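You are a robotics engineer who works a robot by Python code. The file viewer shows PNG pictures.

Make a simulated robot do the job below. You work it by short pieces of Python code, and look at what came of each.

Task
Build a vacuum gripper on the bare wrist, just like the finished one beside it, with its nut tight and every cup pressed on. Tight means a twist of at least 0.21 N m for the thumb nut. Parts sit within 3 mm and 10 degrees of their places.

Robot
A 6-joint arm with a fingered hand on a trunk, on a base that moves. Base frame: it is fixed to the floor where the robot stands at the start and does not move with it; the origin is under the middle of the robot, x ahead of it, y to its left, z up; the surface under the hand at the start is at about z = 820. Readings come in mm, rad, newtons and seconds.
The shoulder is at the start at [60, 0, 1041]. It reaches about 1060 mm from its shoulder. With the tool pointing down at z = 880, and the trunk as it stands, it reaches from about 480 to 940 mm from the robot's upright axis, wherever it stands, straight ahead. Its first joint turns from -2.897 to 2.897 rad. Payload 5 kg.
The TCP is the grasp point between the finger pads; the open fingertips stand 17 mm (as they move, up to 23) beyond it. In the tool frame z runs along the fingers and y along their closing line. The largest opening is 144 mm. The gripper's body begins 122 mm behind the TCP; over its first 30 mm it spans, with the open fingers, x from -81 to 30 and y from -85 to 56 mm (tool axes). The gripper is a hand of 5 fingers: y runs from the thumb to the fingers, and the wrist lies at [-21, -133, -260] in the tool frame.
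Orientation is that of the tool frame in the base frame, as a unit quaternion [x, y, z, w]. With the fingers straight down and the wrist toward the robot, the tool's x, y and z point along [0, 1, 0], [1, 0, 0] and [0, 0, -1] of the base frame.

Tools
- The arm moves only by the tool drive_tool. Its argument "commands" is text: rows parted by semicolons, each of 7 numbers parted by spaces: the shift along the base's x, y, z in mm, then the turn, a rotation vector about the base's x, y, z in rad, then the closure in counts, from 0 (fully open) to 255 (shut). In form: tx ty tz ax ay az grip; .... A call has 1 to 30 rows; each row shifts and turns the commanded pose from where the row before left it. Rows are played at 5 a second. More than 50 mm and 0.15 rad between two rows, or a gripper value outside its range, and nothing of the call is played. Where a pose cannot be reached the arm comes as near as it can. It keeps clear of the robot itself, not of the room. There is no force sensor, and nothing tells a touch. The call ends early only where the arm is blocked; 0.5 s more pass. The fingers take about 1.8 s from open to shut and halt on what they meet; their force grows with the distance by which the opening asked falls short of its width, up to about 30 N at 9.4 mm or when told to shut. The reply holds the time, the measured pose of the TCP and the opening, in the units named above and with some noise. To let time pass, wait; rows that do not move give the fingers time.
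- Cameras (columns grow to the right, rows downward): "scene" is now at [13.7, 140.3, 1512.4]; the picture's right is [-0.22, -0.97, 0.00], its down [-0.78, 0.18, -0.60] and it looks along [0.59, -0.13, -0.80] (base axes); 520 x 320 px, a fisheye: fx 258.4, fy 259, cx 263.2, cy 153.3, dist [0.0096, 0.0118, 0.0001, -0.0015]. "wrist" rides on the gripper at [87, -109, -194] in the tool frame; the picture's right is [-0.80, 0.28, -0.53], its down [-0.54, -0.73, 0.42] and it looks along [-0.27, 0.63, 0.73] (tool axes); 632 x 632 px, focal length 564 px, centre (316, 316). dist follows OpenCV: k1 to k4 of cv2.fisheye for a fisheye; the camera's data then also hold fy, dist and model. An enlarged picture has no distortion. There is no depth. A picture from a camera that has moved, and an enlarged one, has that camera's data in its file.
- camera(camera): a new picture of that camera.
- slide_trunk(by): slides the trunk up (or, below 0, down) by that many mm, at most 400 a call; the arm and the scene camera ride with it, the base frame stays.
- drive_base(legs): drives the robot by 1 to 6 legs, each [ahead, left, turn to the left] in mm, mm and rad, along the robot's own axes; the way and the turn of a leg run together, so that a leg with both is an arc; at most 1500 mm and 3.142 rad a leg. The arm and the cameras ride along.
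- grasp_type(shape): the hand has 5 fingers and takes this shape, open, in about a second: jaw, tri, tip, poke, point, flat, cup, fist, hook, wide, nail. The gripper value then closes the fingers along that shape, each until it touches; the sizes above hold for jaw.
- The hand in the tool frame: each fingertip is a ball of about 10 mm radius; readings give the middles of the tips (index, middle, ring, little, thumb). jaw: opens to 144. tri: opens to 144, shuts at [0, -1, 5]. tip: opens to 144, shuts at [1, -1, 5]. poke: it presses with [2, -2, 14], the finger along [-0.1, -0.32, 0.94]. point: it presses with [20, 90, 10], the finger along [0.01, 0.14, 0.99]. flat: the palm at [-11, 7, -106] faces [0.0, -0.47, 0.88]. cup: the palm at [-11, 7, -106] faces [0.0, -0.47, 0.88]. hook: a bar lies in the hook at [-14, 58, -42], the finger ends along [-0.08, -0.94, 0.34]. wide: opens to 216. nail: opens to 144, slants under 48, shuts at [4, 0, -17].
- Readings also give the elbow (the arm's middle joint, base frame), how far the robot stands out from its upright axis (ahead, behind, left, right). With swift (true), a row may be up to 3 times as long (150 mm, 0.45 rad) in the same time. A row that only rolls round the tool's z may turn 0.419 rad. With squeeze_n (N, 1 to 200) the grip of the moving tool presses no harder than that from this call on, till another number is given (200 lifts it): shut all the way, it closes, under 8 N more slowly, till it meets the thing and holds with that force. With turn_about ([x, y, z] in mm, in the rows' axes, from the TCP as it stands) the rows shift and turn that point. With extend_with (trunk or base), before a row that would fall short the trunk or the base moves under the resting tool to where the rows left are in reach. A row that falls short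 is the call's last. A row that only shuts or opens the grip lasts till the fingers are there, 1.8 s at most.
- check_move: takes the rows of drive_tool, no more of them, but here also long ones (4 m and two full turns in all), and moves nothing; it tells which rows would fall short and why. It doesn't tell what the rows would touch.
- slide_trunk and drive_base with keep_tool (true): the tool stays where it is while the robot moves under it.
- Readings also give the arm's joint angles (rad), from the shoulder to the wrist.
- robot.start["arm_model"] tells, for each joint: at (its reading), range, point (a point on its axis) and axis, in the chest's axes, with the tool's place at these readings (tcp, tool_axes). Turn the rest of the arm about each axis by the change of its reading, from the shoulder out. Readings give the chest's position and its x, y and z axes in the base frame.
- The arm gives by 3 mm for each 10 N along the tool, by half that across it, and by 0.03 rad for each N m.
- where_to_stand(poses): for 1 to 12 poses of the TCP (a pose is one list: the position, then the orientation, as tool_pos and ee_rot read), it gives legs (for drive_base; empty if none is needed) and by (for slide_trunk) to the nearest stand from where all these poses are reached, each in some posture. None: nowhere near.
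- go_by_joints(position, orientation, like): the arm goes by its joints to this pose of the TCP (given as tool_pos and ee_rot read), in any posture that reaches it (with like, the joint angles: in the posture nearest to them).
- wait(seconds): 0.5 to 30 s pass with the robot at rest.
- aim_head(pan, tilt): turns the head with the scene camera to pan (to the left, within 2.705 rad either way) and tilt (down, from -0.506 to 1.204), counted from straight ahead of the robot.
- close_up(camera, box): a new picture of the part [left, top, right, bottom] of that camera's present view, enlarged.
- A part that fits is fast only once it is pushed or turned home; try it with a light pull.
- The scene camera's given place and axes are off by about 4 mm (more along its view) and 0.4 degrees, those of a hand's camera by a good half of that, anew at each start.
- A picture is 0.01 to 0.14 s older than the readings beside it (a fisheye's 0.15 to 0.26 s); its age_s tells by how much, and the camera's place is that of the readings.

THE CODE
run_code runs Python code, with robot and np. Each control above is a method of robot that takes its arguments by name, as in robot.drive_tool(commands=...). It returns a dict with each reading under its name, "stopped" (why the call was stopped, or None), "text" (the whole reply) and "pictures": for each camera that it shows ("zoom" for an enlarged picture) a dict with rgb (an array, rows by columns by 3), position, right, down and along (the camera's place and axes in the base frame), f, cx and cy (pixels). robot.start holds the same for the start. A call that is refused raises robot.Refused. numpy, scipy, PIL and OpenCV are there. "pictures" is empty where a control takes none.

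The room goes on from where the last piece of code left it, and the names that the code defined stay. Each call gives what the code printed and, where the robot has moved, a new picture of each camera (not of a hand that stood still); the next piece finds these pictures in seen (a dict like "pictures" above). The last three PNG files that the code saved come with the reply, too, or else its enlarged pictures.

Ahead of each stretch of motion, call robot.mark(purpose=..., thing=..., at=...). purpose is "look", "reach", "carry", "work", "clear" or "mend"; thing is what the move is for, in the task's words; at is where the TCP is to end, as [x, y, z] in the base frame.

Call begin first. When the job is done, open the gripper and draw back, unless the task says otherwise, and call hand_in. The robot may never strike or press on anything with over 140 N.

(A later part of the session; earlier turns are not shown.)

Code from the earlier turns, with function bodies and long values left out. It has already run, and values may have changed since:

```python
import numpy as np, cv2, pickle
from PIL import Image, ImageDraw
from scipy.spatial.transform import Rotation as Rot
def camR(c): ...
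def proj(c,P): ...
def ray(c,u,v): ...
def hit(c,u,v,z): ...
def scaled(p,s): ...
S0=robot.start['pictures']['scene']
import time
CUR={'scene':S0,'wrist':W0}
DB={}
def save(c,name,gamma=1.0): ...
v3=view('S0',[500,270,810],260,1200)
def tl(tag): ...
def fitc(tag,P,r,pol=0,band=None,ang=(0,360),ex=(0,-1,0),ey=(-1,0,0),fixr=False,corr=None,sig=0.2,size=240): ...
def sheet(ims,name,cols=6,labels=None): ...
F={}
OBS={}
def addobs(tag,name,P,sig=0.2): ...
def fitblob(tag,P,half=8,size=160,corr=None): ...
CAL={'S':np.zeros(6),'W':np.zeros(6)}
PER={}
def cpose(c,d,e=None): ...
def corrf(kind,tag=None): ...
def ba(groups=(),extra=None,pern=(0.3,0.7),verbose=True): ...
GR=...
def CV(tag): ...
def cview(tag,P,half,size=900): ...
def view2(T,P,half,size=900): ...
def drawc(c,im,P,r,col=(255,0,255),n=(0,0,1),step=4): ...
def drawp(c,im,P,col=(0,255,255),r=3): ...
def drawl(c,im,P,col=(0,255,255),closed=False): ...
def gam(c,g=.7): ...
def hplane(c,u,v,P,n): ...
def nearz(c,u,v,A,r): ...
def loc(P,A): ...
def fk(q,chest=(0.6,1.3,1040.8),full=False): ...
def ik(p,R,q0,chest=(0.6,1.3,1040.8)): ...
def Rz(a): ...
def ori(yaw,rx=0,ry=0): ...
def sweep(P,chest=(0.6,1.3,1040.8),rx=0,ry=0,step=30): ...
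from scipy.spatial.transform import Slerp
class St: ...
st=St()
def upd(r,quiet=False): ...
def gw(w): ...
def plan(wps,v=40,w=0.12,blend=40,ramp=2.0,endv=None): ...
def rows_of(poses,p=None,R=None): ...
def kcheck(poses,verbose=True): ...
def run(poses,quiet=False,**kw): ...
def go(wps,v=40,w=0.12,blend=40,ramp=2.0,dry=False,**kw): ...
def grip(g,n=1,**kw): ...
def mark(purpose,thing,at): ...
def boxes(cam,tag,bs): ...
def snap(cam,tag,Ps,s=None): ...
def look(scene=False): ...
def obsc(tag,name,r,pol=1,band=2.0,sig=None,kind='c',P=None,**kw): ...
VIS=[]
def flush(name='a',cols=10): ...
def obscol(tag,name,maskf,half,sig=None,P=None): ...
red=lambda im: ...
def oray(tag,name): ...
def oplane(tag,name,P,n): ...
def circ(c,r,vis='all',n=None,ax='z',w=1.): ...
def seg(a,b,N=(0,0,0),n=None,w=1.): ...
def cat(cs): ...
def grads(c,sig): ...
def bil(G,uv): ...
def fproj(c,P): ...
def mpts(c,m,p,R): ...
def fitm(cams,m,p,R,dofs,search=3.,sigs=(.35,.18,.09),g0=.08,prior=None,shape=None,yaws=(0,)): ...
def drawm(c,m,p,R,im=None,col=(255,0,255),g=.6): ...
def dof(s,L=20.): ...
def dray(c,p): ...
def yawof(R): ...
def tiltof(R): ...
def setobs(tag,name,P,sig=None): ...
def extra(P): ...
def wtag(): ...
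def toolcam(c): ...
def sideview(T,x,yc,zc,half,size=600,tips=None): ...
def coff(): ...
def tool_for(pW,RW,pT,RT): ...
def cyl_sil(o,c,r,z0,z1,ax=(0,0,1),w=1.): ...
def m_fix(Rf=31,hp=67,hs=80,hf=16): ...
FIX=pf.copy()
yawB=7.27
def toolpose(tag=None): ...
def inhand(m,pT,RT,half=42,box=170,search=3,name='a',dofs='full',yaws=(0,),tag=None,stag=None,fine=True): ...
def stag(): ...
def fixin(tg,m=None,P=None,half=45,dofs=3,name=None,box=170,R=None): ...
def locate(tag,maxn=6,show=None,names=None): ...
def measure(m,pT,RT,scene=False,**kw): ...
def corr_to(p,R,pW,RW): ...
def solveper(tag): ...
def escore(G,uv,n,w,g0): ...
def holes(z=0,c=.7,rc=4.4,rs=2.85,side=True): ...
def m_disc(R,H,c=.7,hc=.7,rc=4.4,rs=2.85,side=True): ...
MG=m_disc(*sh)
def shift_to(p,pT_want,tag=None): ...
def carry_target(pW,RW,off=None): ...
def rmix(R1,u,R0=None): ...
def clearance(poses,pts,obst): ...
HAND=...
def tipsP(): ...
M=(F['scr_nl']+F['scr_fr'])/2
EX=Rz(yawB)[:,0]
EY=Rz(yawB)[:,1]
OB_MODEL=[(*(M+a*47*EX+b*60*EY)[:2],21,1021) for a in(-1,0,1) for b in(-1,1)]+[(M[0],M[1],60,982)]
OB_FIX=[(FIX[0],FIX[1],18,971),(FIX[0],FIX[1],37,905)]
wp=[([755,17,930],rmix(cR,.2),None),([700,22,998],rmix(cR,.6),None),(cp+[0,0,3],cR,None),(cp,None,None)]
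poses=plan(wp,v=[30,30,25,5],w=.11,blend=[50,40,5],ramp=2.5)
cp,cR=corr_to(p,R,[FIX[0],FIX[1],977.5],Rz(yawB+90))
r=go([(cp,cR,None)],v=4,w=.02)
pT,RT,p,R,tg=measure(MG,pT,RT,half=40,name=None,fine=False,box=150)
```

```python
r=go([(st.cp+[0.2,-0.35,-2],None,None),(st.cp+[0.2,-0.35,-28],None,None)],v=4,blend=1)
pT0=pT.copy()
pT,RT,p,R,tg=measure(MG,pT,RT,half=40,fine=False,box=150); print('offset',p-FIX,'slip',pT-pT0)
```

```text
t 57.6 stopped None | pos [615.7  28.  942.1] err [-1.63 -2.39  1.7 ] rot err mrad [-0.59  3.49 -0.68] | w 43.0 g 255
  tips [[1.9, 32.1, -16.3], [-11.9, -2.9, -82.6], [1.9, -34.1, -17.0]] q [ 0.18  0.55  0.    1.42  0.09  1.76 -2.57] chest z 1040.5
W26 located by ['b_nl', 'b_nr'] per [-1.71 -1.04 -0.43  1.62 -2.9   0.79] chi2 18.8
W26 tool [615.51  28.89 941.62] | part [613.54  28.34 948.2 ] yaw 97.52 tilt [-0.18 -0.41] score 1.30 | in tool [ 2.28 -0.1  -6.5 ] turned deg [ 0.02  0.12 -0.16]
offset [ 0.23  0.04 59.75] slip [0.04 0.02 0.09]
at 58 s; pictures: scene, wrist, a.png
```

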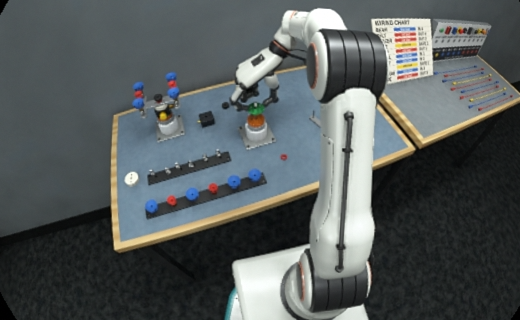

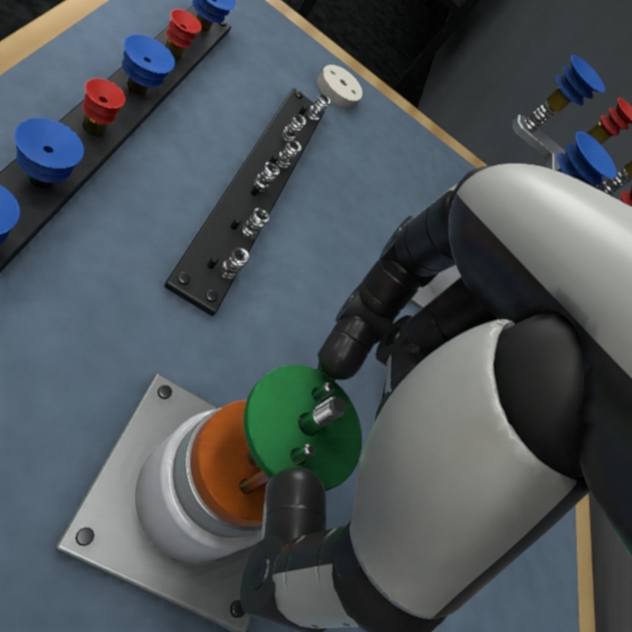

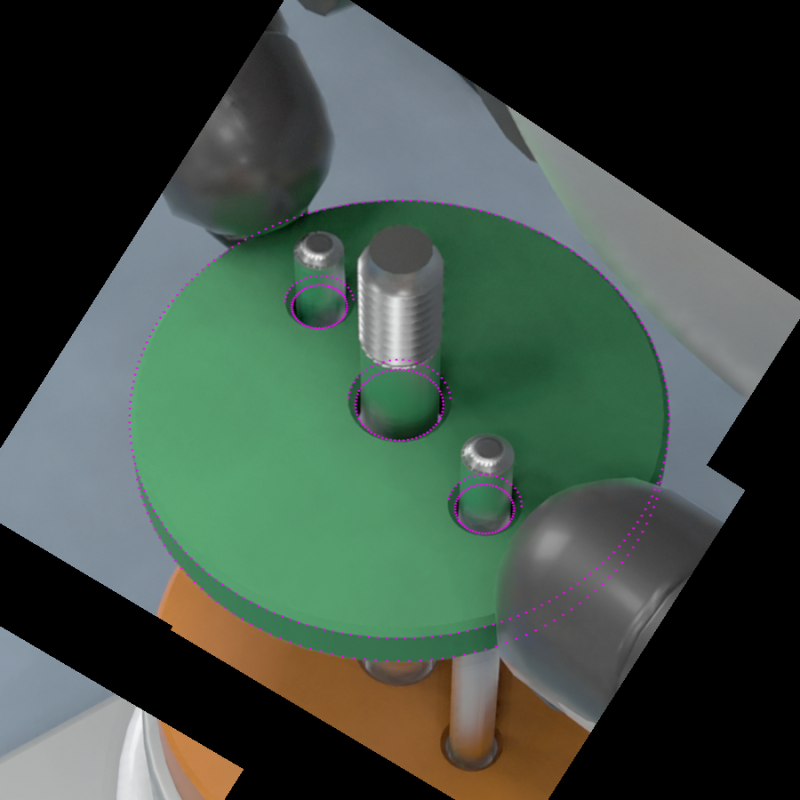

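```python
r=go([(st.cp+[-0.1,0,-41],None,None)],v=10)
pT,RT,p,R,tg=inhand(MG,pT,RT,half=40,fine=False,box=150,name=None); print(p-FIX)
mark('clear','green gasket',st.cp+[0,0,90])
r=grip(gw(51),squeeze_n=200)
r=go([(st.cp+[0,0,95],ori(98,0,0),None)],v=25)
tg=wtag(); snap('wrist',tg,[FIX+[0,0,17]],150); locate(tg)
c=cview(tg,FIX+[0,0,17],42,700); po,Ro,_,sc=fitm([c],MG,FIX+[0,0,17],Rz(yawB+90),dof('xyc'),search=2); print(po-FIX,yawof(Ro),sc); save(drawm(c,MG,po,Ro),'a')
```

```text
t 59.5 stopped None | pos [614.9  29.2 898.8] err [-2.33 -1.19 -0.6 ] rot err mrad [-0.59  3.49 -0.68] | w 43.0 g 255
  tips [[1.9, 32.1, -16.3], [-11.9, -2.9, -82.6], [1.9, -34.1, -17.0]] q [ 0.18  0.6   0.    1.46  0.14  1.67 -2.58] chest z 1040.5
W27 tool [617.51  30.51 899.44] | part [615.33  29.85 905.98] yaw 97.50 tilt [-0.05 -0.21] score 1.13 | in tool [ 2.47 -0.17 -6.47] turned deg [0.22 0.34 0.1 ]
[ 2.02  1.55 17.53]
t 60.8 stopped None | pos [615.6  28.5 899.6] err [-1.63 -1.89  0.2 ] rot err mrad [-0.59  3.49 -0.68] | w 50.5 g 165
  tips [[1.0, 35.3, -14.6], [-11.9, -4.8, -68.1], [2.0, -36.9, -15.4]] q [ 0.18  0.6   0.    1.46  0.13  1.67 -2.58] chest z 1040.5
t 62.4 stopped None | pos [615.5  28.3 996.8] err [-1.73 -2.09  2.4 ] rot err mrad [-4.27  3.71  2.56] | w 50.5 g 165
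  tips [[1.0, 35.3, -14.6], [-12.4, -5.3, -66.9], [0.9, -36.7, -15.5]] q [ 0.17  0.48  0.    1.38  0.03  1.84 -2.57] chest z 1040.4
W28 located by ['b_nl', 'b_nr'] per [-1.2  -0.73 -0.05  1.15 -2.11  0.87] chi2 9.5
[ 0.44 -0.07 17.  ] 99.64327744134594 1.157169194122526
at 62 s; pictures: scene, wrist, a.png
```

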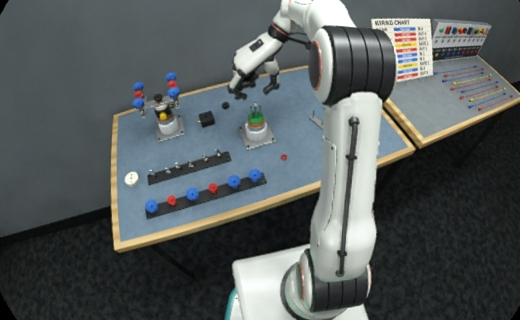

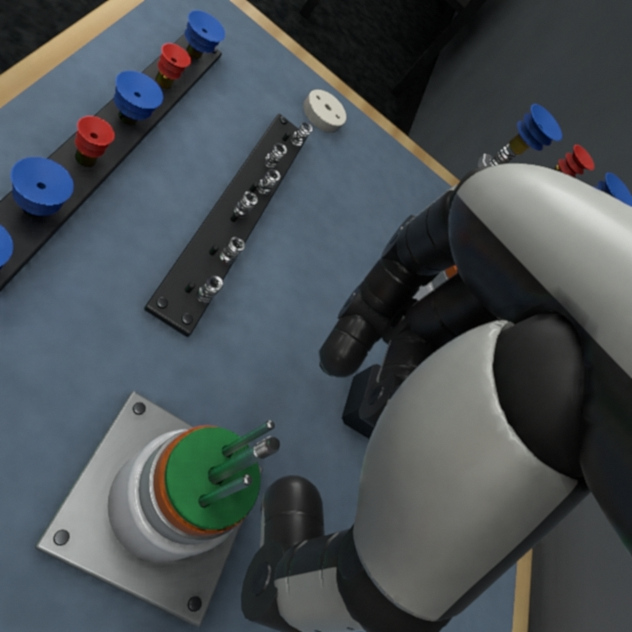

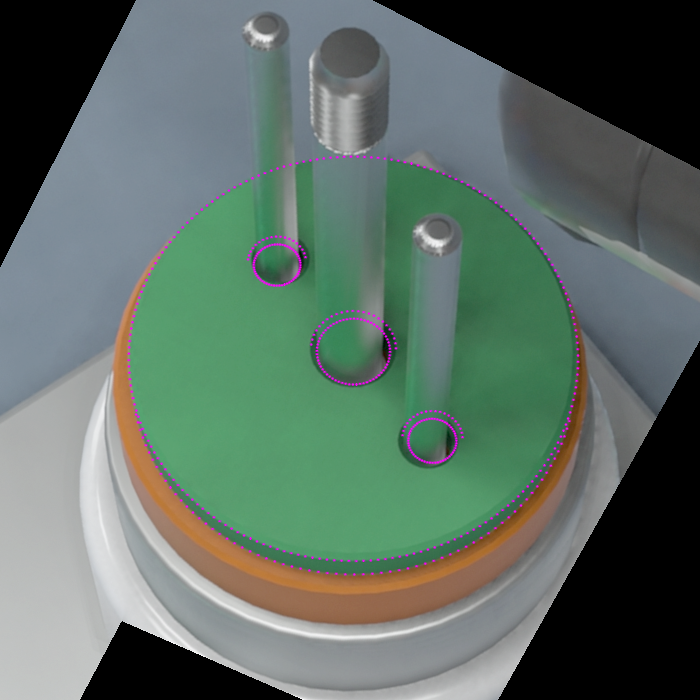

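```python
for i,(u,v) in enumerate([(218,704),(381,722),(546,741),(714,760),(883,779),(1055,798)]):
    o,d=ray(v3,u,v); c0=S0; dc=camR(c0).T@d; o2,R2=cpose(c0,CAL['S'],PER['S0']); d=R2@dc; F['k%d'%i]=o2+d*(857-o2[2])/d[2]
c=cview('W24',F['k3'],110,900); im=gam(c); drawp(c,im,[F['k%d'%i] for i in range(6)]); 
c2=cview('S0',F['k3'],110,900); im2=gam(c2); drawp(c2,im2,[F['k%d'%i] for i in range(6)]); sheet([im,im2],'a')
def m_block(a=26,b=22,H=30,ch=4,c=.7,nl=11,nz=15):
    poly=np.array([(a,b-ch),(a-ch,b),(-a+ch,b),(-a,b-ch),(-a,-b+ch),(-a+ch,-b),(a-ch,-b),(a,-b+ch)]); cs=holes()
    for i in range(8):
        A,Bq=poly[i],poly[(i+1)%8]; t=(Bq-A)/np.linalg.norm(Bq-A); n=(t[1],-t[0],0)
        cs+=[seg([*A,-c],[*Bq,-c],n=int(np.linalg.norm(Bq-A)*2)),seg([*A,-H],[*Bq,-H],n,w=.6),seg([*A,-c],[*A,-H],(*(A/np.linalg.norm(A)),0),w=.5)]
    return cat(cs)
cs=[cview('W0',F['blk_c']-[0,0,12],45,700),cview('W16',F['blk_c']-[0,0,12],45,900)]
pb,Rb,sh,sc=fitm(cs,m_block,F['blk_c']+[0,0,.7],Rz(99),dof('xyzc'),shape=[26,22,29.5,4],search=1); print(pb,yawof(Rb),sh,sc)
sheet([cv2.resize(drawm(c,m_block(*sh),pb,Rb,g=.45),(700,700)) for c in cs],'b')
```

```text
[720.4  196.44 848.05] 99.01822876201032 [25.94 23.96 29.15  3.94] 1.4761894800736237
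at 62 s; pictures: a.png, b.png
```

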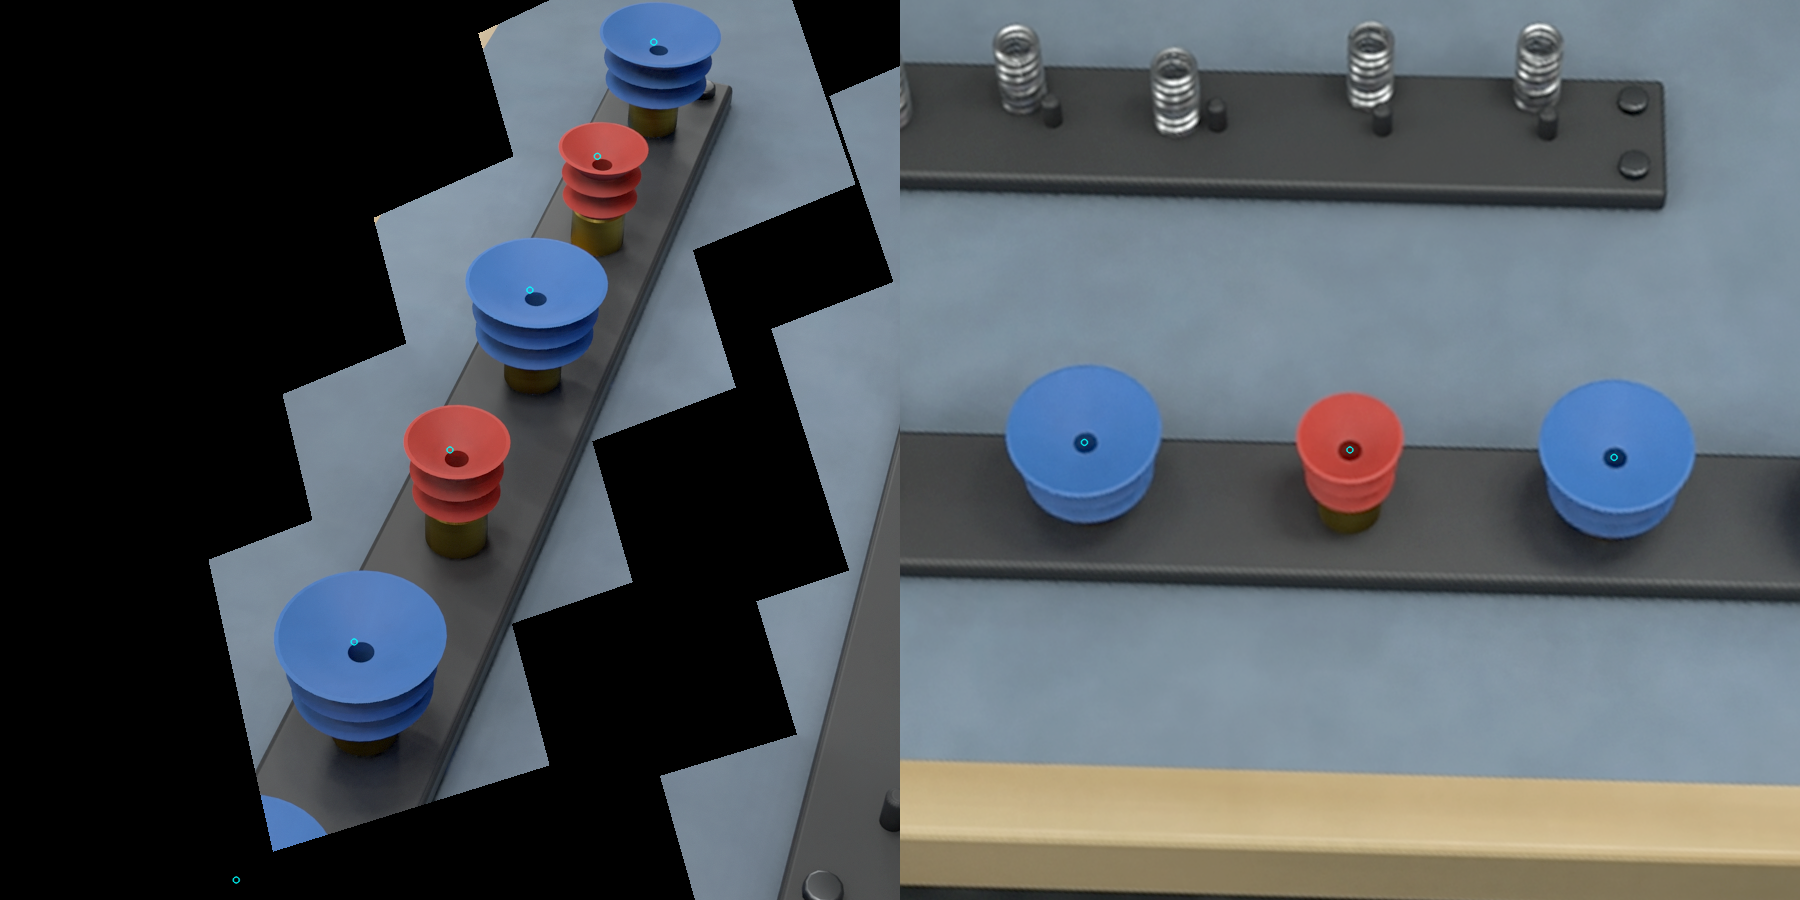

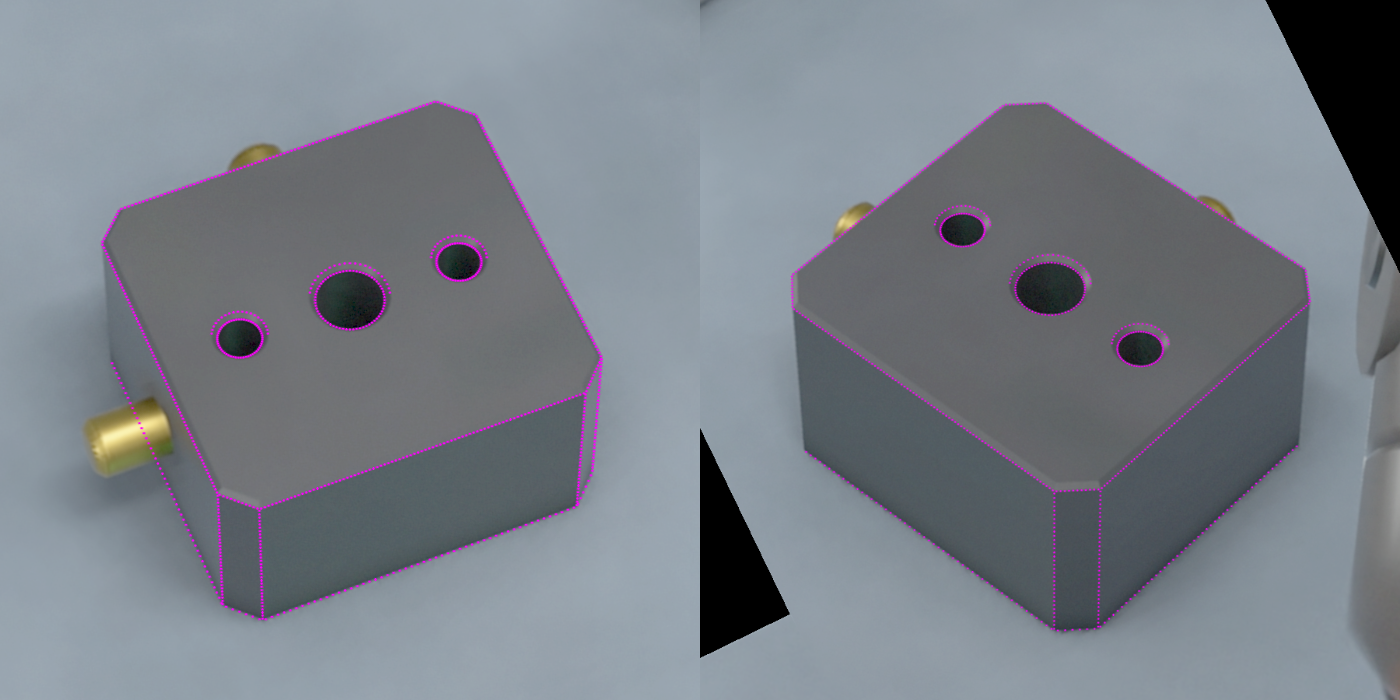

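```python
MB=m_block(26,24,29.2,4)
for i in range(6):
    k='k%d'%i; obsc('S0',k,3); o,d=oray('S0',k); F[k]=o+d*(854-o[2])/d[2]
    if i<5: obsc('W24',k,3,band=2.)
VIS.clear()
GR.append(['k0','k2','k4']); GR.append(['k1','k3'])
for k in ['o_f','o_n']: F[k]=F[k]
PN=(.6,1.3)
t0=time.time(); ba(GR,extra,pern=PN,verbose=1); print(time.time()-t0,[F['k%d'%i] for i in range(5)])
B=(F['b_fl']+F['b_nr'])/2; yawB=np.degrees(np.arctan2(*(F['b_fl']-F['b_nl'])[1::-1]))+.03; print(B,yawB)
FIX=B+[-0.03,0.01,63.34]; M=(F['scr_nl']+F['scr_fr'])/2; EX=Rz(yawB)[:,0]; EY=Rz(yawB)[:,1]
pb=F['blk_c']+[0,0,.62]; yb=np.degrees(np.arctan2(*(F['blk_l']-F['blk_r'])[1::-1])); print(pb,yb); Rb=Rz(yb)
```

```text
S [ 0.54 -2.12 -0.24  0.64 -4.06  3.57] +- [1.08 1.17 1.28 1.15 1.24 1.32]
W [ 1.22 -0.52 -4.45 -1.26  1.75 -1.9 ] +- [0.74 0.76 1.07 0.9  1.12 1.19]
cost 34.92572365683189 n 125
S0 [-0.02 -0.04 -0.09  0.02  0.    0.13] rms 0.10
S1 [ 0.07 -0.08 -0.14 -0.08 -0.03  0.09] rms 0.13
S4 [-0.05  0.04  0.21  0.18 -0.15 -0.18] rms 0.06
S6 [ 0.02 -0.    0.01 -0.07 -0.1   0.21] rms 0.11
W0 [-0.66  1.08 -0.3  -1.82 -1.42 -0.83] rms 0.03
W1 [-0.3  -0.48  0.48  0.68  0.06 -0.43] rms 0.03
W16 [ 1.24 -0.18  0.27 -1.25  1.84  1.28] rms 0.04
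W17 [ 1.01  0.12  0.43 -0.67  2.31  1.31] rms 0.03
W18 [-0.03 -0.61 -0.46  1.91  0.45 -0.03] rms 0.03
W19 [-0.12 -0.28 -0.53  0.52 -0.7  -0.66] rms 0.10
W2 [ 0.19  0.36 -0.08 -0.5   0.24 -0.1 ] rms 0.01
W24 [ 0.13  0.29  0.18  0.52 -0.26 -1.56] rms 0.02
W25 [-0.51  0.2  -0.59 -0.67 -0.73  0.57] rms 0.04
W26 [-0.62 -0.44  0.03  0.81 -1.18  0.05] rms 0.02
W28 [-0.2  -0.11  0.31  0.22 -0.28  0.05] rms 0.03
0.998039722442627 [array([385.94, 395.95, 856.18]), array([394.13, 331.46, 856.18]), array([402.3 , 266.97, 856.19]), array([410.48, 202.51, 856.19]), array([418.66, 138.03, 856.2 ])]
[614.    29.27 827.15] 7.302903607202524
[720.89 197.51 850.1 ] 99.10845812040614
at 62 s; pictures: none, as the robot has not moved
```

```python
OB_MODEL=[(*(M+a*47*EX+b*60*EY)[:2],21 if a else 14,1023) for a in(-1,0,1) for b in(-1,1)]+[(M[0],M[1],40,984)]
OB_FIX=[(FIX[0],FIX[1],18,973),(FIX[0],FIX[1],37,908)]
Rg=ori(yb); gp=pb+[0,0,-0.7]-Rg@[0,0.5,0]
mark('reach','black ejector block',gp)
r=robot.grasp_type(shape='tri'); st.g=0; upd(r,True)
off=np.array([1.3,1.5,-2.])
wp=[([690,130,960],Rg,gw(72)),(gp+off+Rg@[0,-6,-32],None,gw(68))]
poses=plan(wp,v=[35,22],blend=60); kcheck(poses)
print(clearance(poses,HAND+[(0,-55,5,14),(12,55,5,12),(-12,55,5,12)],OB_FIX+OB_MODEL))
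r=run(poses)
tp,tR=toolpose()
pT,RT,p,R,tg=inhand(MB,Rg.T@(pb-st.p),Rg.T@Rb,half=45,box=170,dofs='yaw',fine=False)
```

```text
rows 11 min joint margin 0.45 max dq 0.07 unreached 0 end q [-0.09  0.92  0.    0.96  0.17  1.64 -2.3 ]
(np.float64(6.2), 'row', 10, 'obst', 2, 'pt', (12, 55, 5, 12))
t 66.1 stopped None | pos [718.9 192.9 877.7] err [-4.32  0.31 -1.7 ] rot err mrad [-6.46  5.5   1.16] | w 67.6 g 135
  tips [[12.3, 44.2, 6.0], [-12.5, 44.5, 6.0], [-0.1, -45.2, 4.1]] q [-0.09  0.9   0.    0.98  0.17  1.63 -2.3 ] chest z 1040.2
W29 tool [720.77 194.45 877.52] | part [720.69 198.4  848.79] yaw 98.92 tilt [0.23 0.33] score 1.20 | in tool [-0.7   4.06 28.7 ] turned deg [0.  0.  0.3]
at 66 s; pictures: scene, wrist, a.png
```

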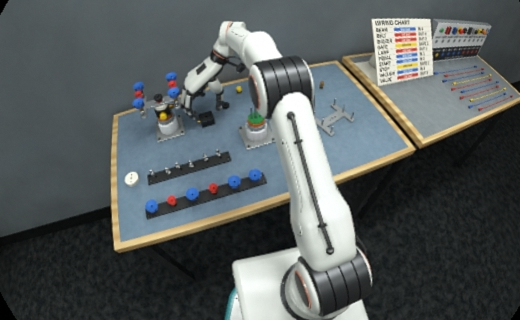

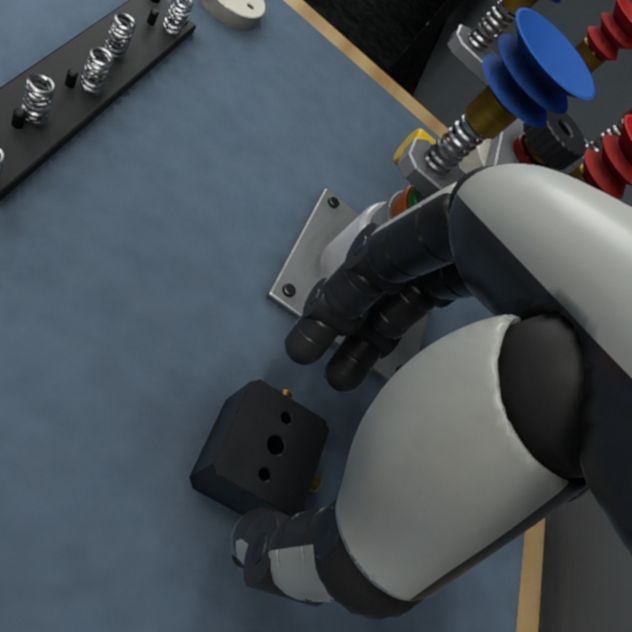

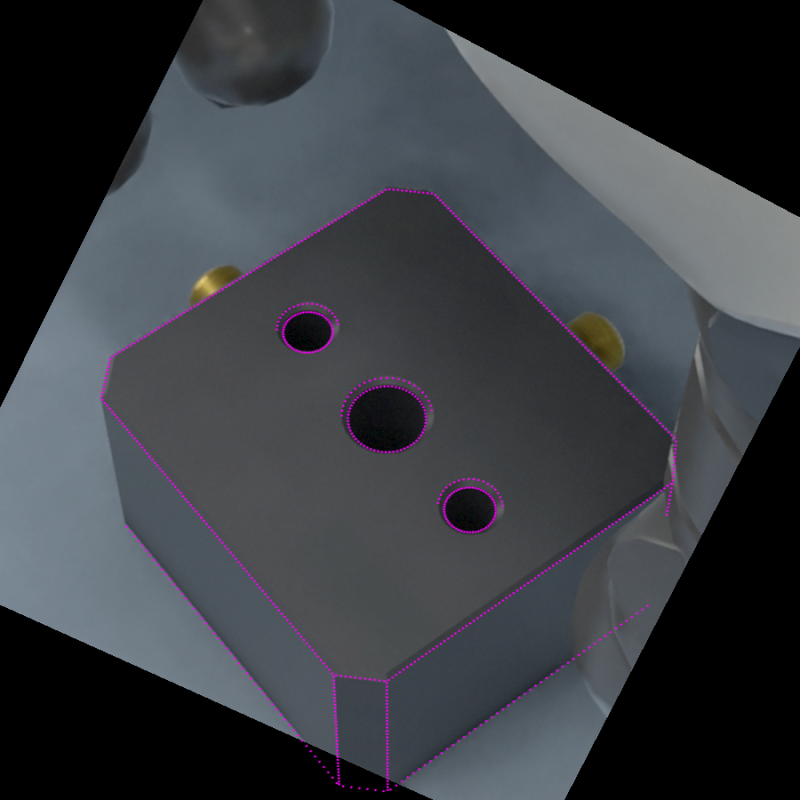

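```python
boxes('wrist',tg,[(40,100),(105,55),(175,30)])
cp=shift_to(p,[0,0.3,-0.7]); print(cp-st.cp)
r=go([(cp+[0,0,12],None,None),(cp,None,gw(62))],v=[12,8],blend=6)
r=grip(255,squeeze_n=20)
pT,RT,p,R,tg=inhand(MB,np.array([0,.3,-.7]),RT,half=45,box=190,fine=False)
```

```text
[ -0.03   3.65 -29.42]
t 67.4 stopped None | pos [721.2 195.6 850.1] err [-1.99 -0.64  0.12] rot err mrad [-4.46  5.66  1.16] | w 62.2 g 145
  tips [[11.6, 41.4, 4.9], [-11.9, 41.3, 5.9], [0.1, -42.1, 3.9]] q [-0.1   0.94  0.    0.99  0.2   1.58 -2.31] chest z 1040.2
t 68.5 stopped None | pos [721.3 195.4 849.9] err [-1.89 -0.84 -0.08] rot err mrad [-4.31  3.67  1.16] | w 48.2 g 255
  tips [[12.4, 33.7, 5.9], [-11.6, 33.7, 5.4], [0.8, -35.3, 3.6]] q [-0.1   0.94  0.    0.99  0.2   1.58 -2.31] chest z 1040.1
W30 tool [723.24 196.54 850.98] | part [720.91 196.62 849.85] yaw 98.45 tilt [ 0.08 -0.  ] score 1.05 | in tool [2.29 0.45 1.14] turned deg [-0.18 -0.11  0.5 ]
at 69 s; pictures: scene, wrist, a.png
```

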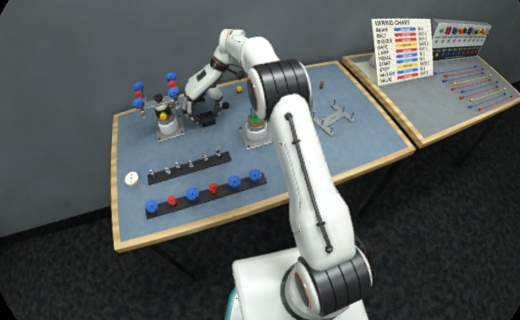

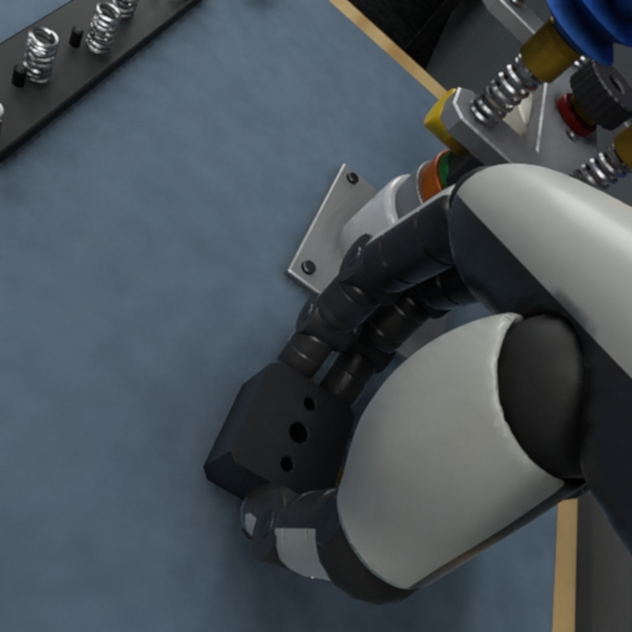

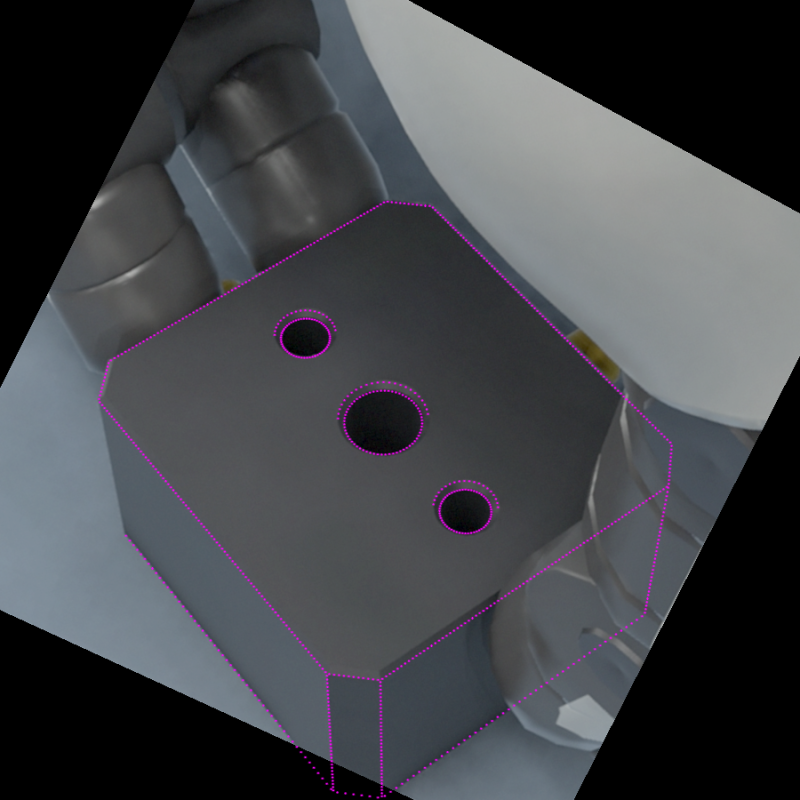

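```python
mark('carry','black ejector block',[FIX[0],FIX[1],937])
r=go([(st.cp+[0,0,10],None,None),(st.cp+[0,-18,40],None,None)],v=[7,14],blend=6)
pT,RT,p,R,tg=inhand(MB,pT,RT,half=45,box=190,fine=False)
```

```text
t 70.1 stopped None | pos [719.2 178.  889.4] err [-3.99 -0.24 -0.58] rot err mrad [-4.31  3.67  1.16] | w 47.9 g 255
  tips [[11.6, 32.4, 5.4], [-12.9, 32.0, 4.4], [0.3, -34.5, 4.2]] q [-0.07  0.88  0.    0.98  0.15  1.66 -2.32] chest z 1040.1
W31 tool [721.65 178.63 891.14] | part [719.47 178.77 890.34] yaw 98.59 tilt [ 0.52 -0.07] score 1.07 | in tool [2.13 0.49 0.81] turned deg [-0.12  0.5  -0.09]
at 70 s; pictures: scene, wrist, a.png
```

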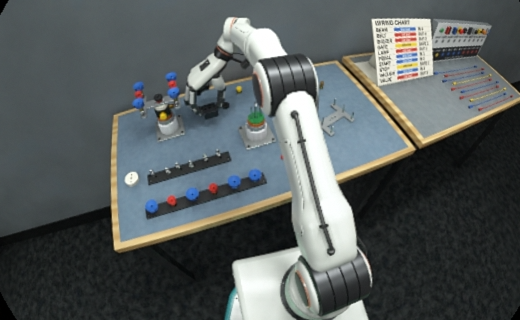

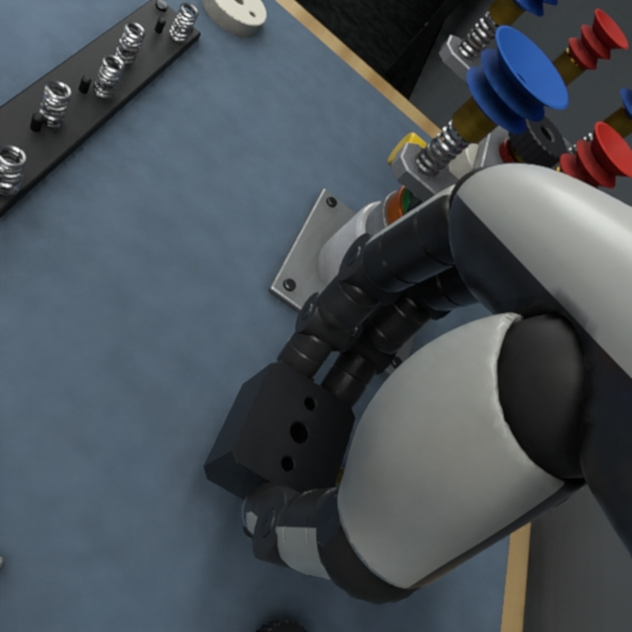

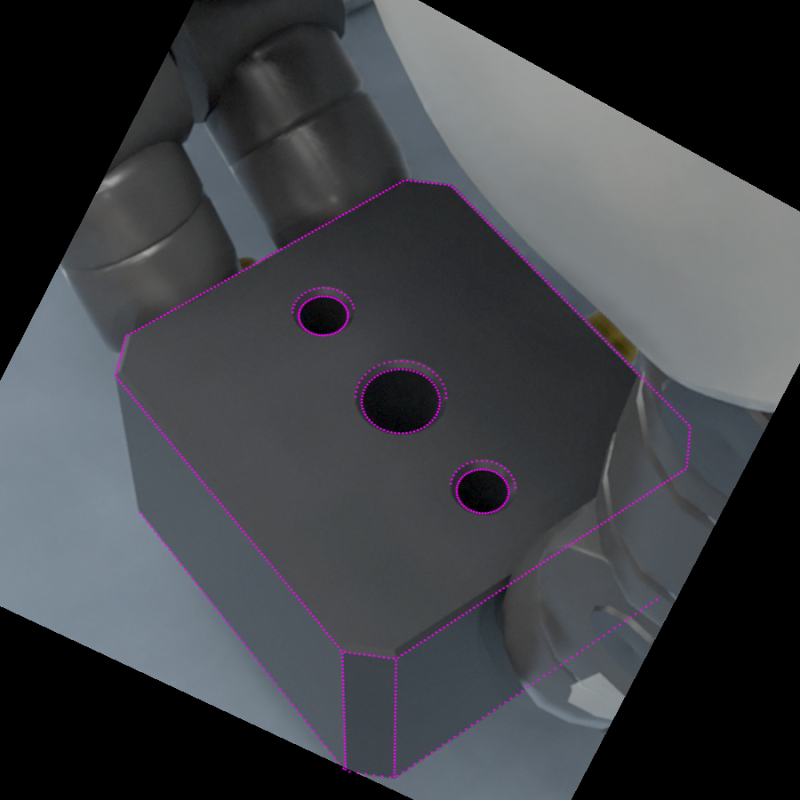

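```python
cp,cR=carry_target([FIX[0],FIX[1],1011],Rz(yawB-90),off=np.array([0.5,0.5,-0.5]))
wp=[([700,140,975],ori(70),None),([660,85,1022],ori(5),None),(cp+[0,0,6],cR,None),(cp,None,None)]
poses=plan(wp,v=[30,30,25,4],w=.14,blend=[40,40,5],ramp=2.5); kcheck(poses)
BL=[(x,y,z,3) for x in(-24,0,26) for y in(-27,0,27) for z in (29,)]
print(clearance(poses,HAND+tipsP()+BL,OB_FIX),clearance(poses,HAND+tipsP()+BL,OB_MODEL))
r=run(poses); r=robot.wait(seconds=0.5); upd(r,True)
pT,RT,p,R,tg=measure(MB,pT,RT,half=45,scene=False,show='b',fine=False); print('offset',p-FIX)
```

```text
rows 27 min joint margin 0.70 max dq 0.29 unreached 0 end q [-0.3   0.28  0.    1.62 -1.15  1.68  1.38]
(np.float64(6.3), 'row', 26, 'obst', 0, 'pt', (0, 0, 29, 3)) (np.float64(22.8), 'row', 0, 'obst', 0, 'pt', (5, 55, -35, 12))
t 75.9 stopped None | pos [ 611.    28.5 1011.3] err [-1.3  -1.46 -0.03] rot err mrad [0.27 2.83 1.56] | w 47.9 g 255
  tips [[11.6, 32.4, 5.4], [-12.9, 32.0, 4.4], [0.3, -34.5, 4.2]] q [-0.29  0.28  0.    1.63 -1.15  1.68  1.38] chest z 1040.3
W32 located by ['b_nl'] per [-0.24  0.53 -0.32 -1.16 -0.53 -0.01] chi2 2.2
W32 tool [ 610.27   29.97 1010.75] | part [ 612.39   29.97 1010.02] yaw -82.84 tilt [ 0.28 -0.56] score 1.09 | in tool [2.11 0.3  0.7 ] turned deg [ 0.43 -0.11  0.13]
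offset [ -1.57   0.69 119.53]
at 76 s; pictures: scene, wrist, b.png, a.png
```

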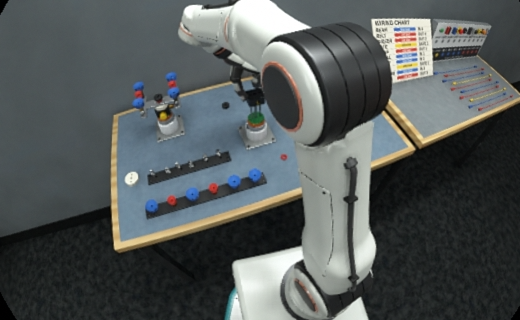

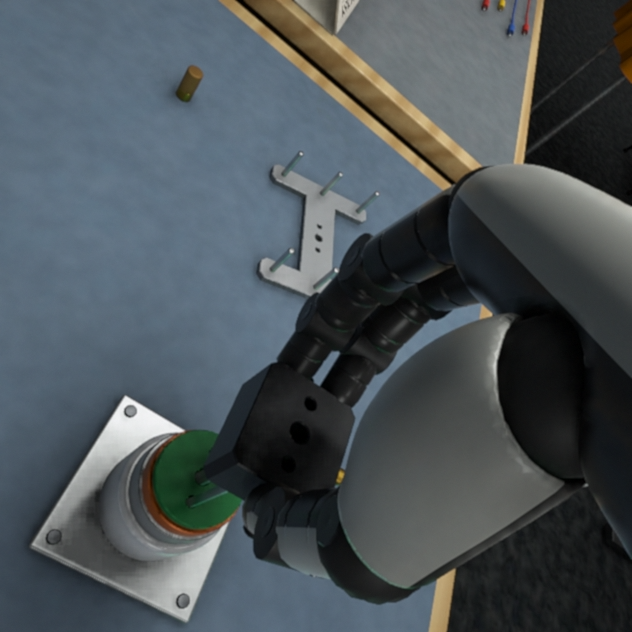

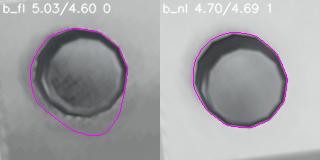

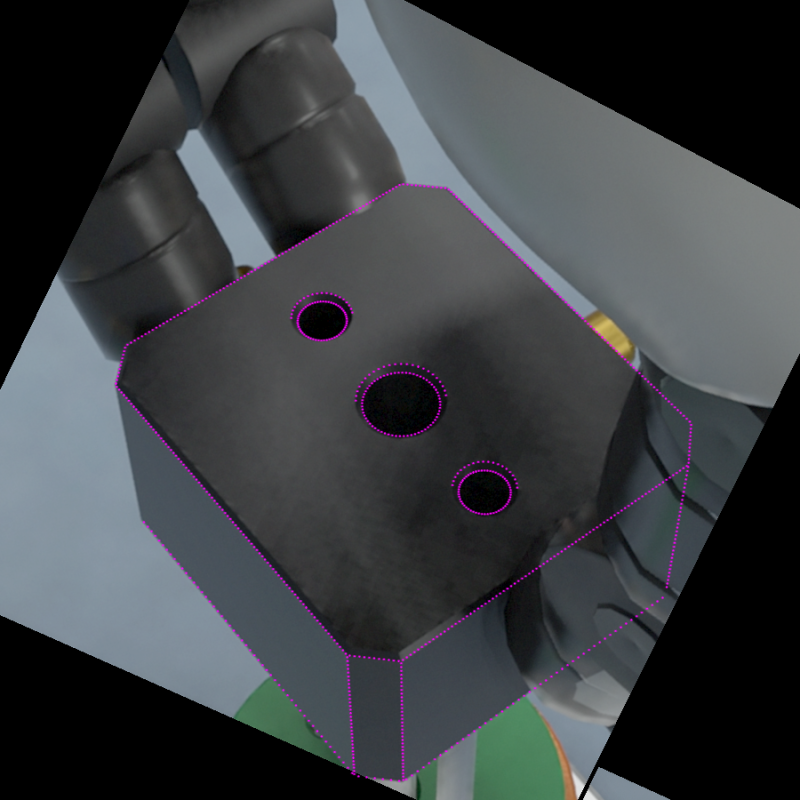

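```python
MSC=cat([circ([0,0,.8],4.5,'far',n=72),circ([0,0,-.8],4.5,'near',n=72)])
def m_hole(r): return cat([circ([0,0,0],r,n=64)])
LM={k:MSC for k in ['b_fl','b_nl','b_nr','b_fr','scr_nl','scr_nr','scr_fr']}
F['b_fr']=F['b_fl']+F['b_nr']-F['b_nl']
import matplotlib.path as mpath
def hand_mask(u,v):
    return mpath.Path([(632,140),(455,170),(370,225),(300,310),(300,380),(345,440),(330,500),(245,510),(235,580),(330,632),(450,600),(600,490),(632,632)]).contains_point((u,v))
def locate(tag,show=None,names=None,minsc=.8):
    cam=dict(W='wrist',S='scene')[tag[0]]; c0=CUR[cam]; H,W=c0['rgb'].shape[:2]; f=corrf(tag[0]); vis=[]
    for k in [k for k in OBS if k[0]==tag and k[1] in LM]: del OBS[k]
    for k in names or LM:
        u,v=proj(f(c0),F[k])[0]; d=(F[k]-c0['position'])@c0['along']
        if d<50 or not(9<u<W-9 and 9<v<H-9) or (cam=='wrist' and hand_mask(u,v)): continue
        have=[p for p in DB.get(tag,[]) if p['f']>(1800 if cam=='wrist' else 1200) and np.all(np.abs(proj(f(p),F[k])[0]-p['rgb'].shape[0]/2)<p['rgb'].shape[0]/2-10*p['f']/d)]
        if not have: snap(cam,tag,[F[k]])
        c=view2([f(p) for p in DB[tag]],F[k],9,200)
        Pm,_,_,sc=fitm([c],LM[k],F[k],np.eye(3),[list(c['right'])+[0,0,0],list(c['down'])+[0,0,0]],search=3,sigs=(.3,.15))
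        uv,n,w=mpts(c,LM[k],Pm,np.eye(3)); G=grads(c,2.); s=bil(G,uv); a=np.linalg.norm(s[:,:3]*n[:,:1]+s[:,3:]*n[:,1:],axis=1); b=np.linalg.norm(s[:,:3]*n[:,1:]-s[:,3:]*n[:,:1],axis=1)
        frac=((a>.025)&(a>1.5*b))[w>0].mean(); ok=frac>minsc
        im=drawm(c,LM[k],Pm,np.eye(3)); cv2.putText(im,'%s %.2f %.2f %d'%(k,sc,frac,ok),(2,12),0,.4,(255,255,255),1,cv2.LINE_AA); vis.append(im)
        if ok:
            cc=f(c0); dd=Pm-cc['position']; OBS[(tag,k)]=(camR(cc).T@(dd/np.linalg.norm(dd)),0.25 if tag[0]=='S' else 0.08)
    if show and vis: sheet(vis,show,8)
    return solveper(tag)
for k,r_ in [('fr_l',2.85),('fr_r',2.85),('fr_c',4.4)]: LM[k]=m_hole(r_)
locate(tg,show='b')
pT,RT,p,R,_=inhand(MB,pT,RT,half=45,tag=tg,name=None); print('offset top',p-FIX,'bottom',p+R@[0,0,-30]-FIX)
boxes('wrist',tg,[(190,83),(300,180),(350,205),(290,265)])
SIL=hit(corrf('W',tg)(CUR['wrist']),185,95,820); print(SIL)
sheet([gam(cview(tg,SIL+[0,0,18],25,500)),gam(cview('S1',SIL+[0,0,18],25,500))],'a')
```

```text
Traceback (most recent call last):
  File "code65", line 6, in <module>
    import matplotlib.path as mpath
ModuleNotFoundError: No module named 'matplotlib'
at 76 s; pictures: none, as the robot has not moved
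```

```python
HM=np.array([(632,140),(455,170),(370,225),(300,310),(300,380),(345,440),(330,500),(245,510),(235,580),(330,632),(450,600),(600,490),(632,632)],np.float32)
def hand_mask(u,v): return cv2.pointPolygonTest(HM,(float(u),float(v)),False)>=0
def locate(tag,show=None,names=None,minsc=.8):
    cam=dict(W='wrist',S='scene')[tag[0]]; c0=CUR[cam]; H,W=c0['rgb'].shape[:2]; f=corrf(tag[0]); vis=[]
    for k in [k for k in OBS if k[0]==tag and k[1] in LM]: del OBS[k]
    for k in names or LM:
        u,v=proj(f(c0),F[k])[0]; d=(F[k]-c0['position'])@c0['along']
        if d<50 or not(9<u<W-9 and 9<v<H-9) or (cam=='wrist' and hand_mask(u,v)): continue
        have=[p for p in DB.get(tag,[]) if p['f']>(1800 if cam=='wrist' else 1200) and np.all(np.abs(proj(f(p),F[k])[0]-p['rgb'].shape[0]/2)<p['rgb'].shape[0]/2-10*p['f']/d)]
        if not have: snap(cam,tag,[F[k]])
        c=view2([f(p) for p in DB[tag]],F[k],9,200)
        Pm,_,_,sc=fitm([c],LM[k],F[k],np.eye(3),[list(c['right'])+[0,0,0],list(c['down'])+[0,0,0]],search=3,sigs=(.3,.15))
        uv,n,w=mpts(c,LM[k],Pm,np.eye(3)); G=grads(c,2.); s=bil(G,uv); a=np.linalg.norm(s[:,:3]*n[:,:1]+s[:,3:]*n[:,1:],axis=1); b=np.linalg.norm(s[:,:3]*n[:,1:]-s[:,3:]*n[:,:1],axis=1)
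        frac=((a>.025)&(a>1.5*b))[w>0].mean(); ok=frac>minsc
        im=drawm(c,LM[k],Pm,np.eye(3)); cv2.putText(im,'%s %.2f %.2f %d'%(k,sc,frac,ok),(2,12),0,.4,(255,255,255),1,cv2.LINE_AA); vis.append(im)
        if ok:
            cc=f(c0); dd=Pm-cc['position']; OBS[(tag,k)]=(camR(cc).T@(dd/np.linalg.norm(dd)),0.25 if tag[0]=='S' else 0.08)
    if show and vis: sheet(vis,show,8)
    return solveper(tag)
for k,r_ in [('fr_l',2.85),('fr_r',2.85),('fr_c',4.4)]: LM[k]=m_hole(r_)
locate(tg,show='b')
pT,RT,p,R,_=inhand(MB,pT,RT,half=45,tag=tg,name=None); print('offset top',p-FIX,'bottom',p+R@[0,0,-30]-FIX)
boxes('wrist',tg,[(190,83),(300,180),(350,205),(290,265)])
SIL=hit(corrf('W',tg)(CUR['wrist']),185,95,820); print(SIL)
sheet([gam(cview(tg,SIL+[0,0,18],25,500)),gam(cview('S1',SIL+[0,0,18],25,500))],'a')
```

```text
W32 located by ['b_fl', 'b_nl', 'b_fr', 'fr_l', 'fr_r', 'fr_c'] per [ 0.05  0.52 -0.62 -0.19 -2.11 -1.67] chi2 14.2
W32 tool [ 610.46   29.98 1011.03] | part [ 612.59   29.95 1010.29] yaw -82.68 tilt [ 0.28 -0.57] score 1.10 | in tool [2.11 0.34 0.72] turned deg [-0.02 -0.02 -0.02]
offset top [ -1.37   0.67 119.8 ] bottom [-1.52  0.97 89.8 ]
[ 817.65 -302.4   820.  ]
at 76 s; pictures: b.png, a.png
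```

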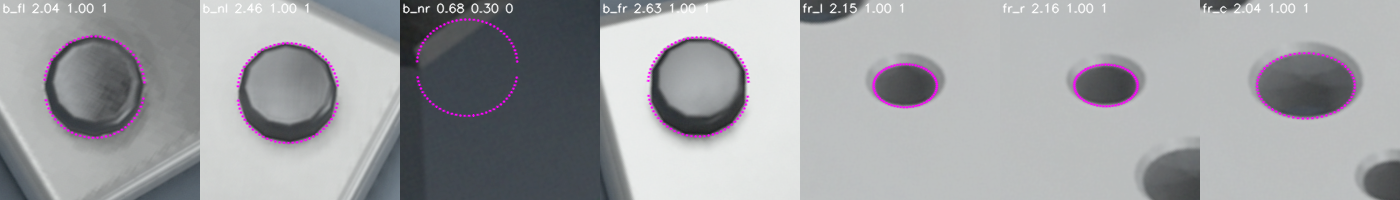

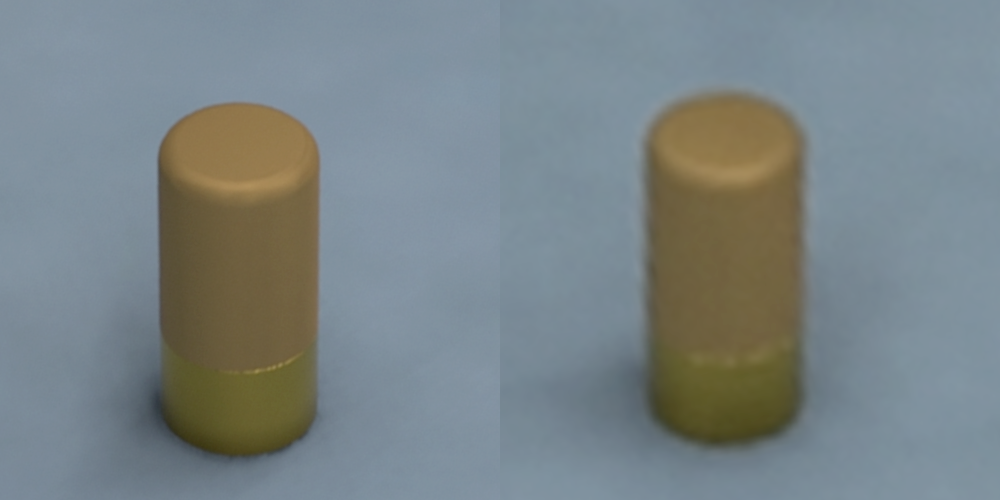

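```python
cp,cR=corr_to(p,R,FIX+[0,0,113.5],Rz(yawB-90)); print(cp-st.cp)
r=go([(cp,cR,None)],v=4,w=.02)
pT,RT,p,R,tg=measure(MB,pT,RT,half=45,fine=False,name=None); print('offset top',p-FIX,'bottom',p+R@[0,0,-30]-FIX)
Image.new('RGB',(8,8)).save('a.png')
```

```text
[ 1.37 -0.66 -6.31]
t 77.5 stopped None | pos [ 612.    28.8 1006.5] err [-1.67 -0.5   1.48] rot err mrad [ 6.72 -0.46  1.83] | w 47.9 g 255
  tips [[11.6, 32.4, 5.4], [-12.9, 32.0, 4.4], [0.3, -34.5, 4.2]] q [-0.3   0.28  0.    1.64 -1.15  1.66  1.4 ] chest z 1040.4
W33 located by ['b_fl', 'b_nl', 'b_fr', 'fr_l', 'fr_r', 'fr_c'] per [-0.64  0.39  0.07 -0.1  -3.59 -1.56] chi2 16.9
W33 tool [ 611.77   29.64 1005.8 ] | part [ 613.9    29.61 1005.01] yaw -82.71 tilt [-0.18 -0.42] score 1.17 | in tool [2.1  0.34 0.78] turned deg [-0.02  0.    0.06]
offset top [ -0.06   0.33 114.52] bottom [ 0.03  0.55 84.52]
at 78 s; pictures: scene, wrist, a.png
```

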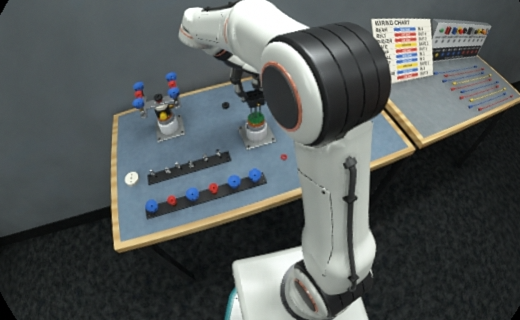

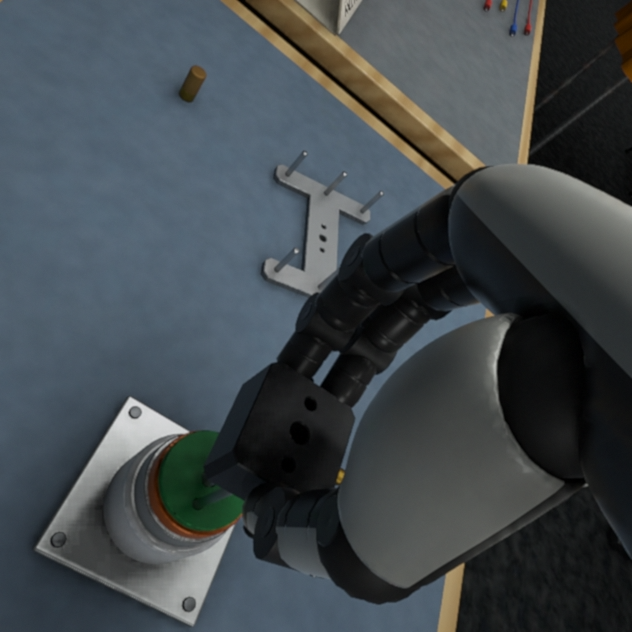

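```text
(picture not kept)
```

```python
r=go([(st.cp+[0,-0.45,-2],None,None),(st.cp+[0,-0.45,-28],None,None)],v=4,blend=1)
pT0=pT.copy()
pT,RT,p,R,tg=measure(MB,pT,RT,half=45,fine=False,name=None); print('offset top',p-FIX,'bottom',p+R@[0,0,-30]-FIX,'slip',pT-pT0)
Image.new('RGB',(8,8)).save('a.png')
```

```text
t 79.8 stopped None | pos [611.2  27.1 977.6] err [-2.47 -1.75  0.58] rot err mrad [6.58 1.53 1.83] | w 47.8 g 255
  tips [[11.6, 32.4, 5.4], [-12.9, 32.0, 4.4], [0.3, -34.5, 4.2]] q [-0.29  0.3   0.    1.68 -1.13  1.59  1.47] chest z 1040.3
W34 located by ['b_fl', 'b_nl', 'b_fr', 'fr_l', 'fr_r', 'fr_c'] per [-0.16  0.75 -0.2  -0.4  -3.33 -2.41] chi2 19.2
W34 tool [612.03  28.41 977.88] | part [614.13  28.59 977.26] yaw -82.62 tilt [-0.2  -0.16] score 1.22 | in tool [2.1  0.12 0.61] turned deg [-0.26  0.05 -0.13]
offset top [ 0.16 -0.69 86.77] bottom [ 0.27 -0.6  56.77] slip [-0.   -0.22 -0.17]
at 80 s; pictures: scene, wrist, a.png
```

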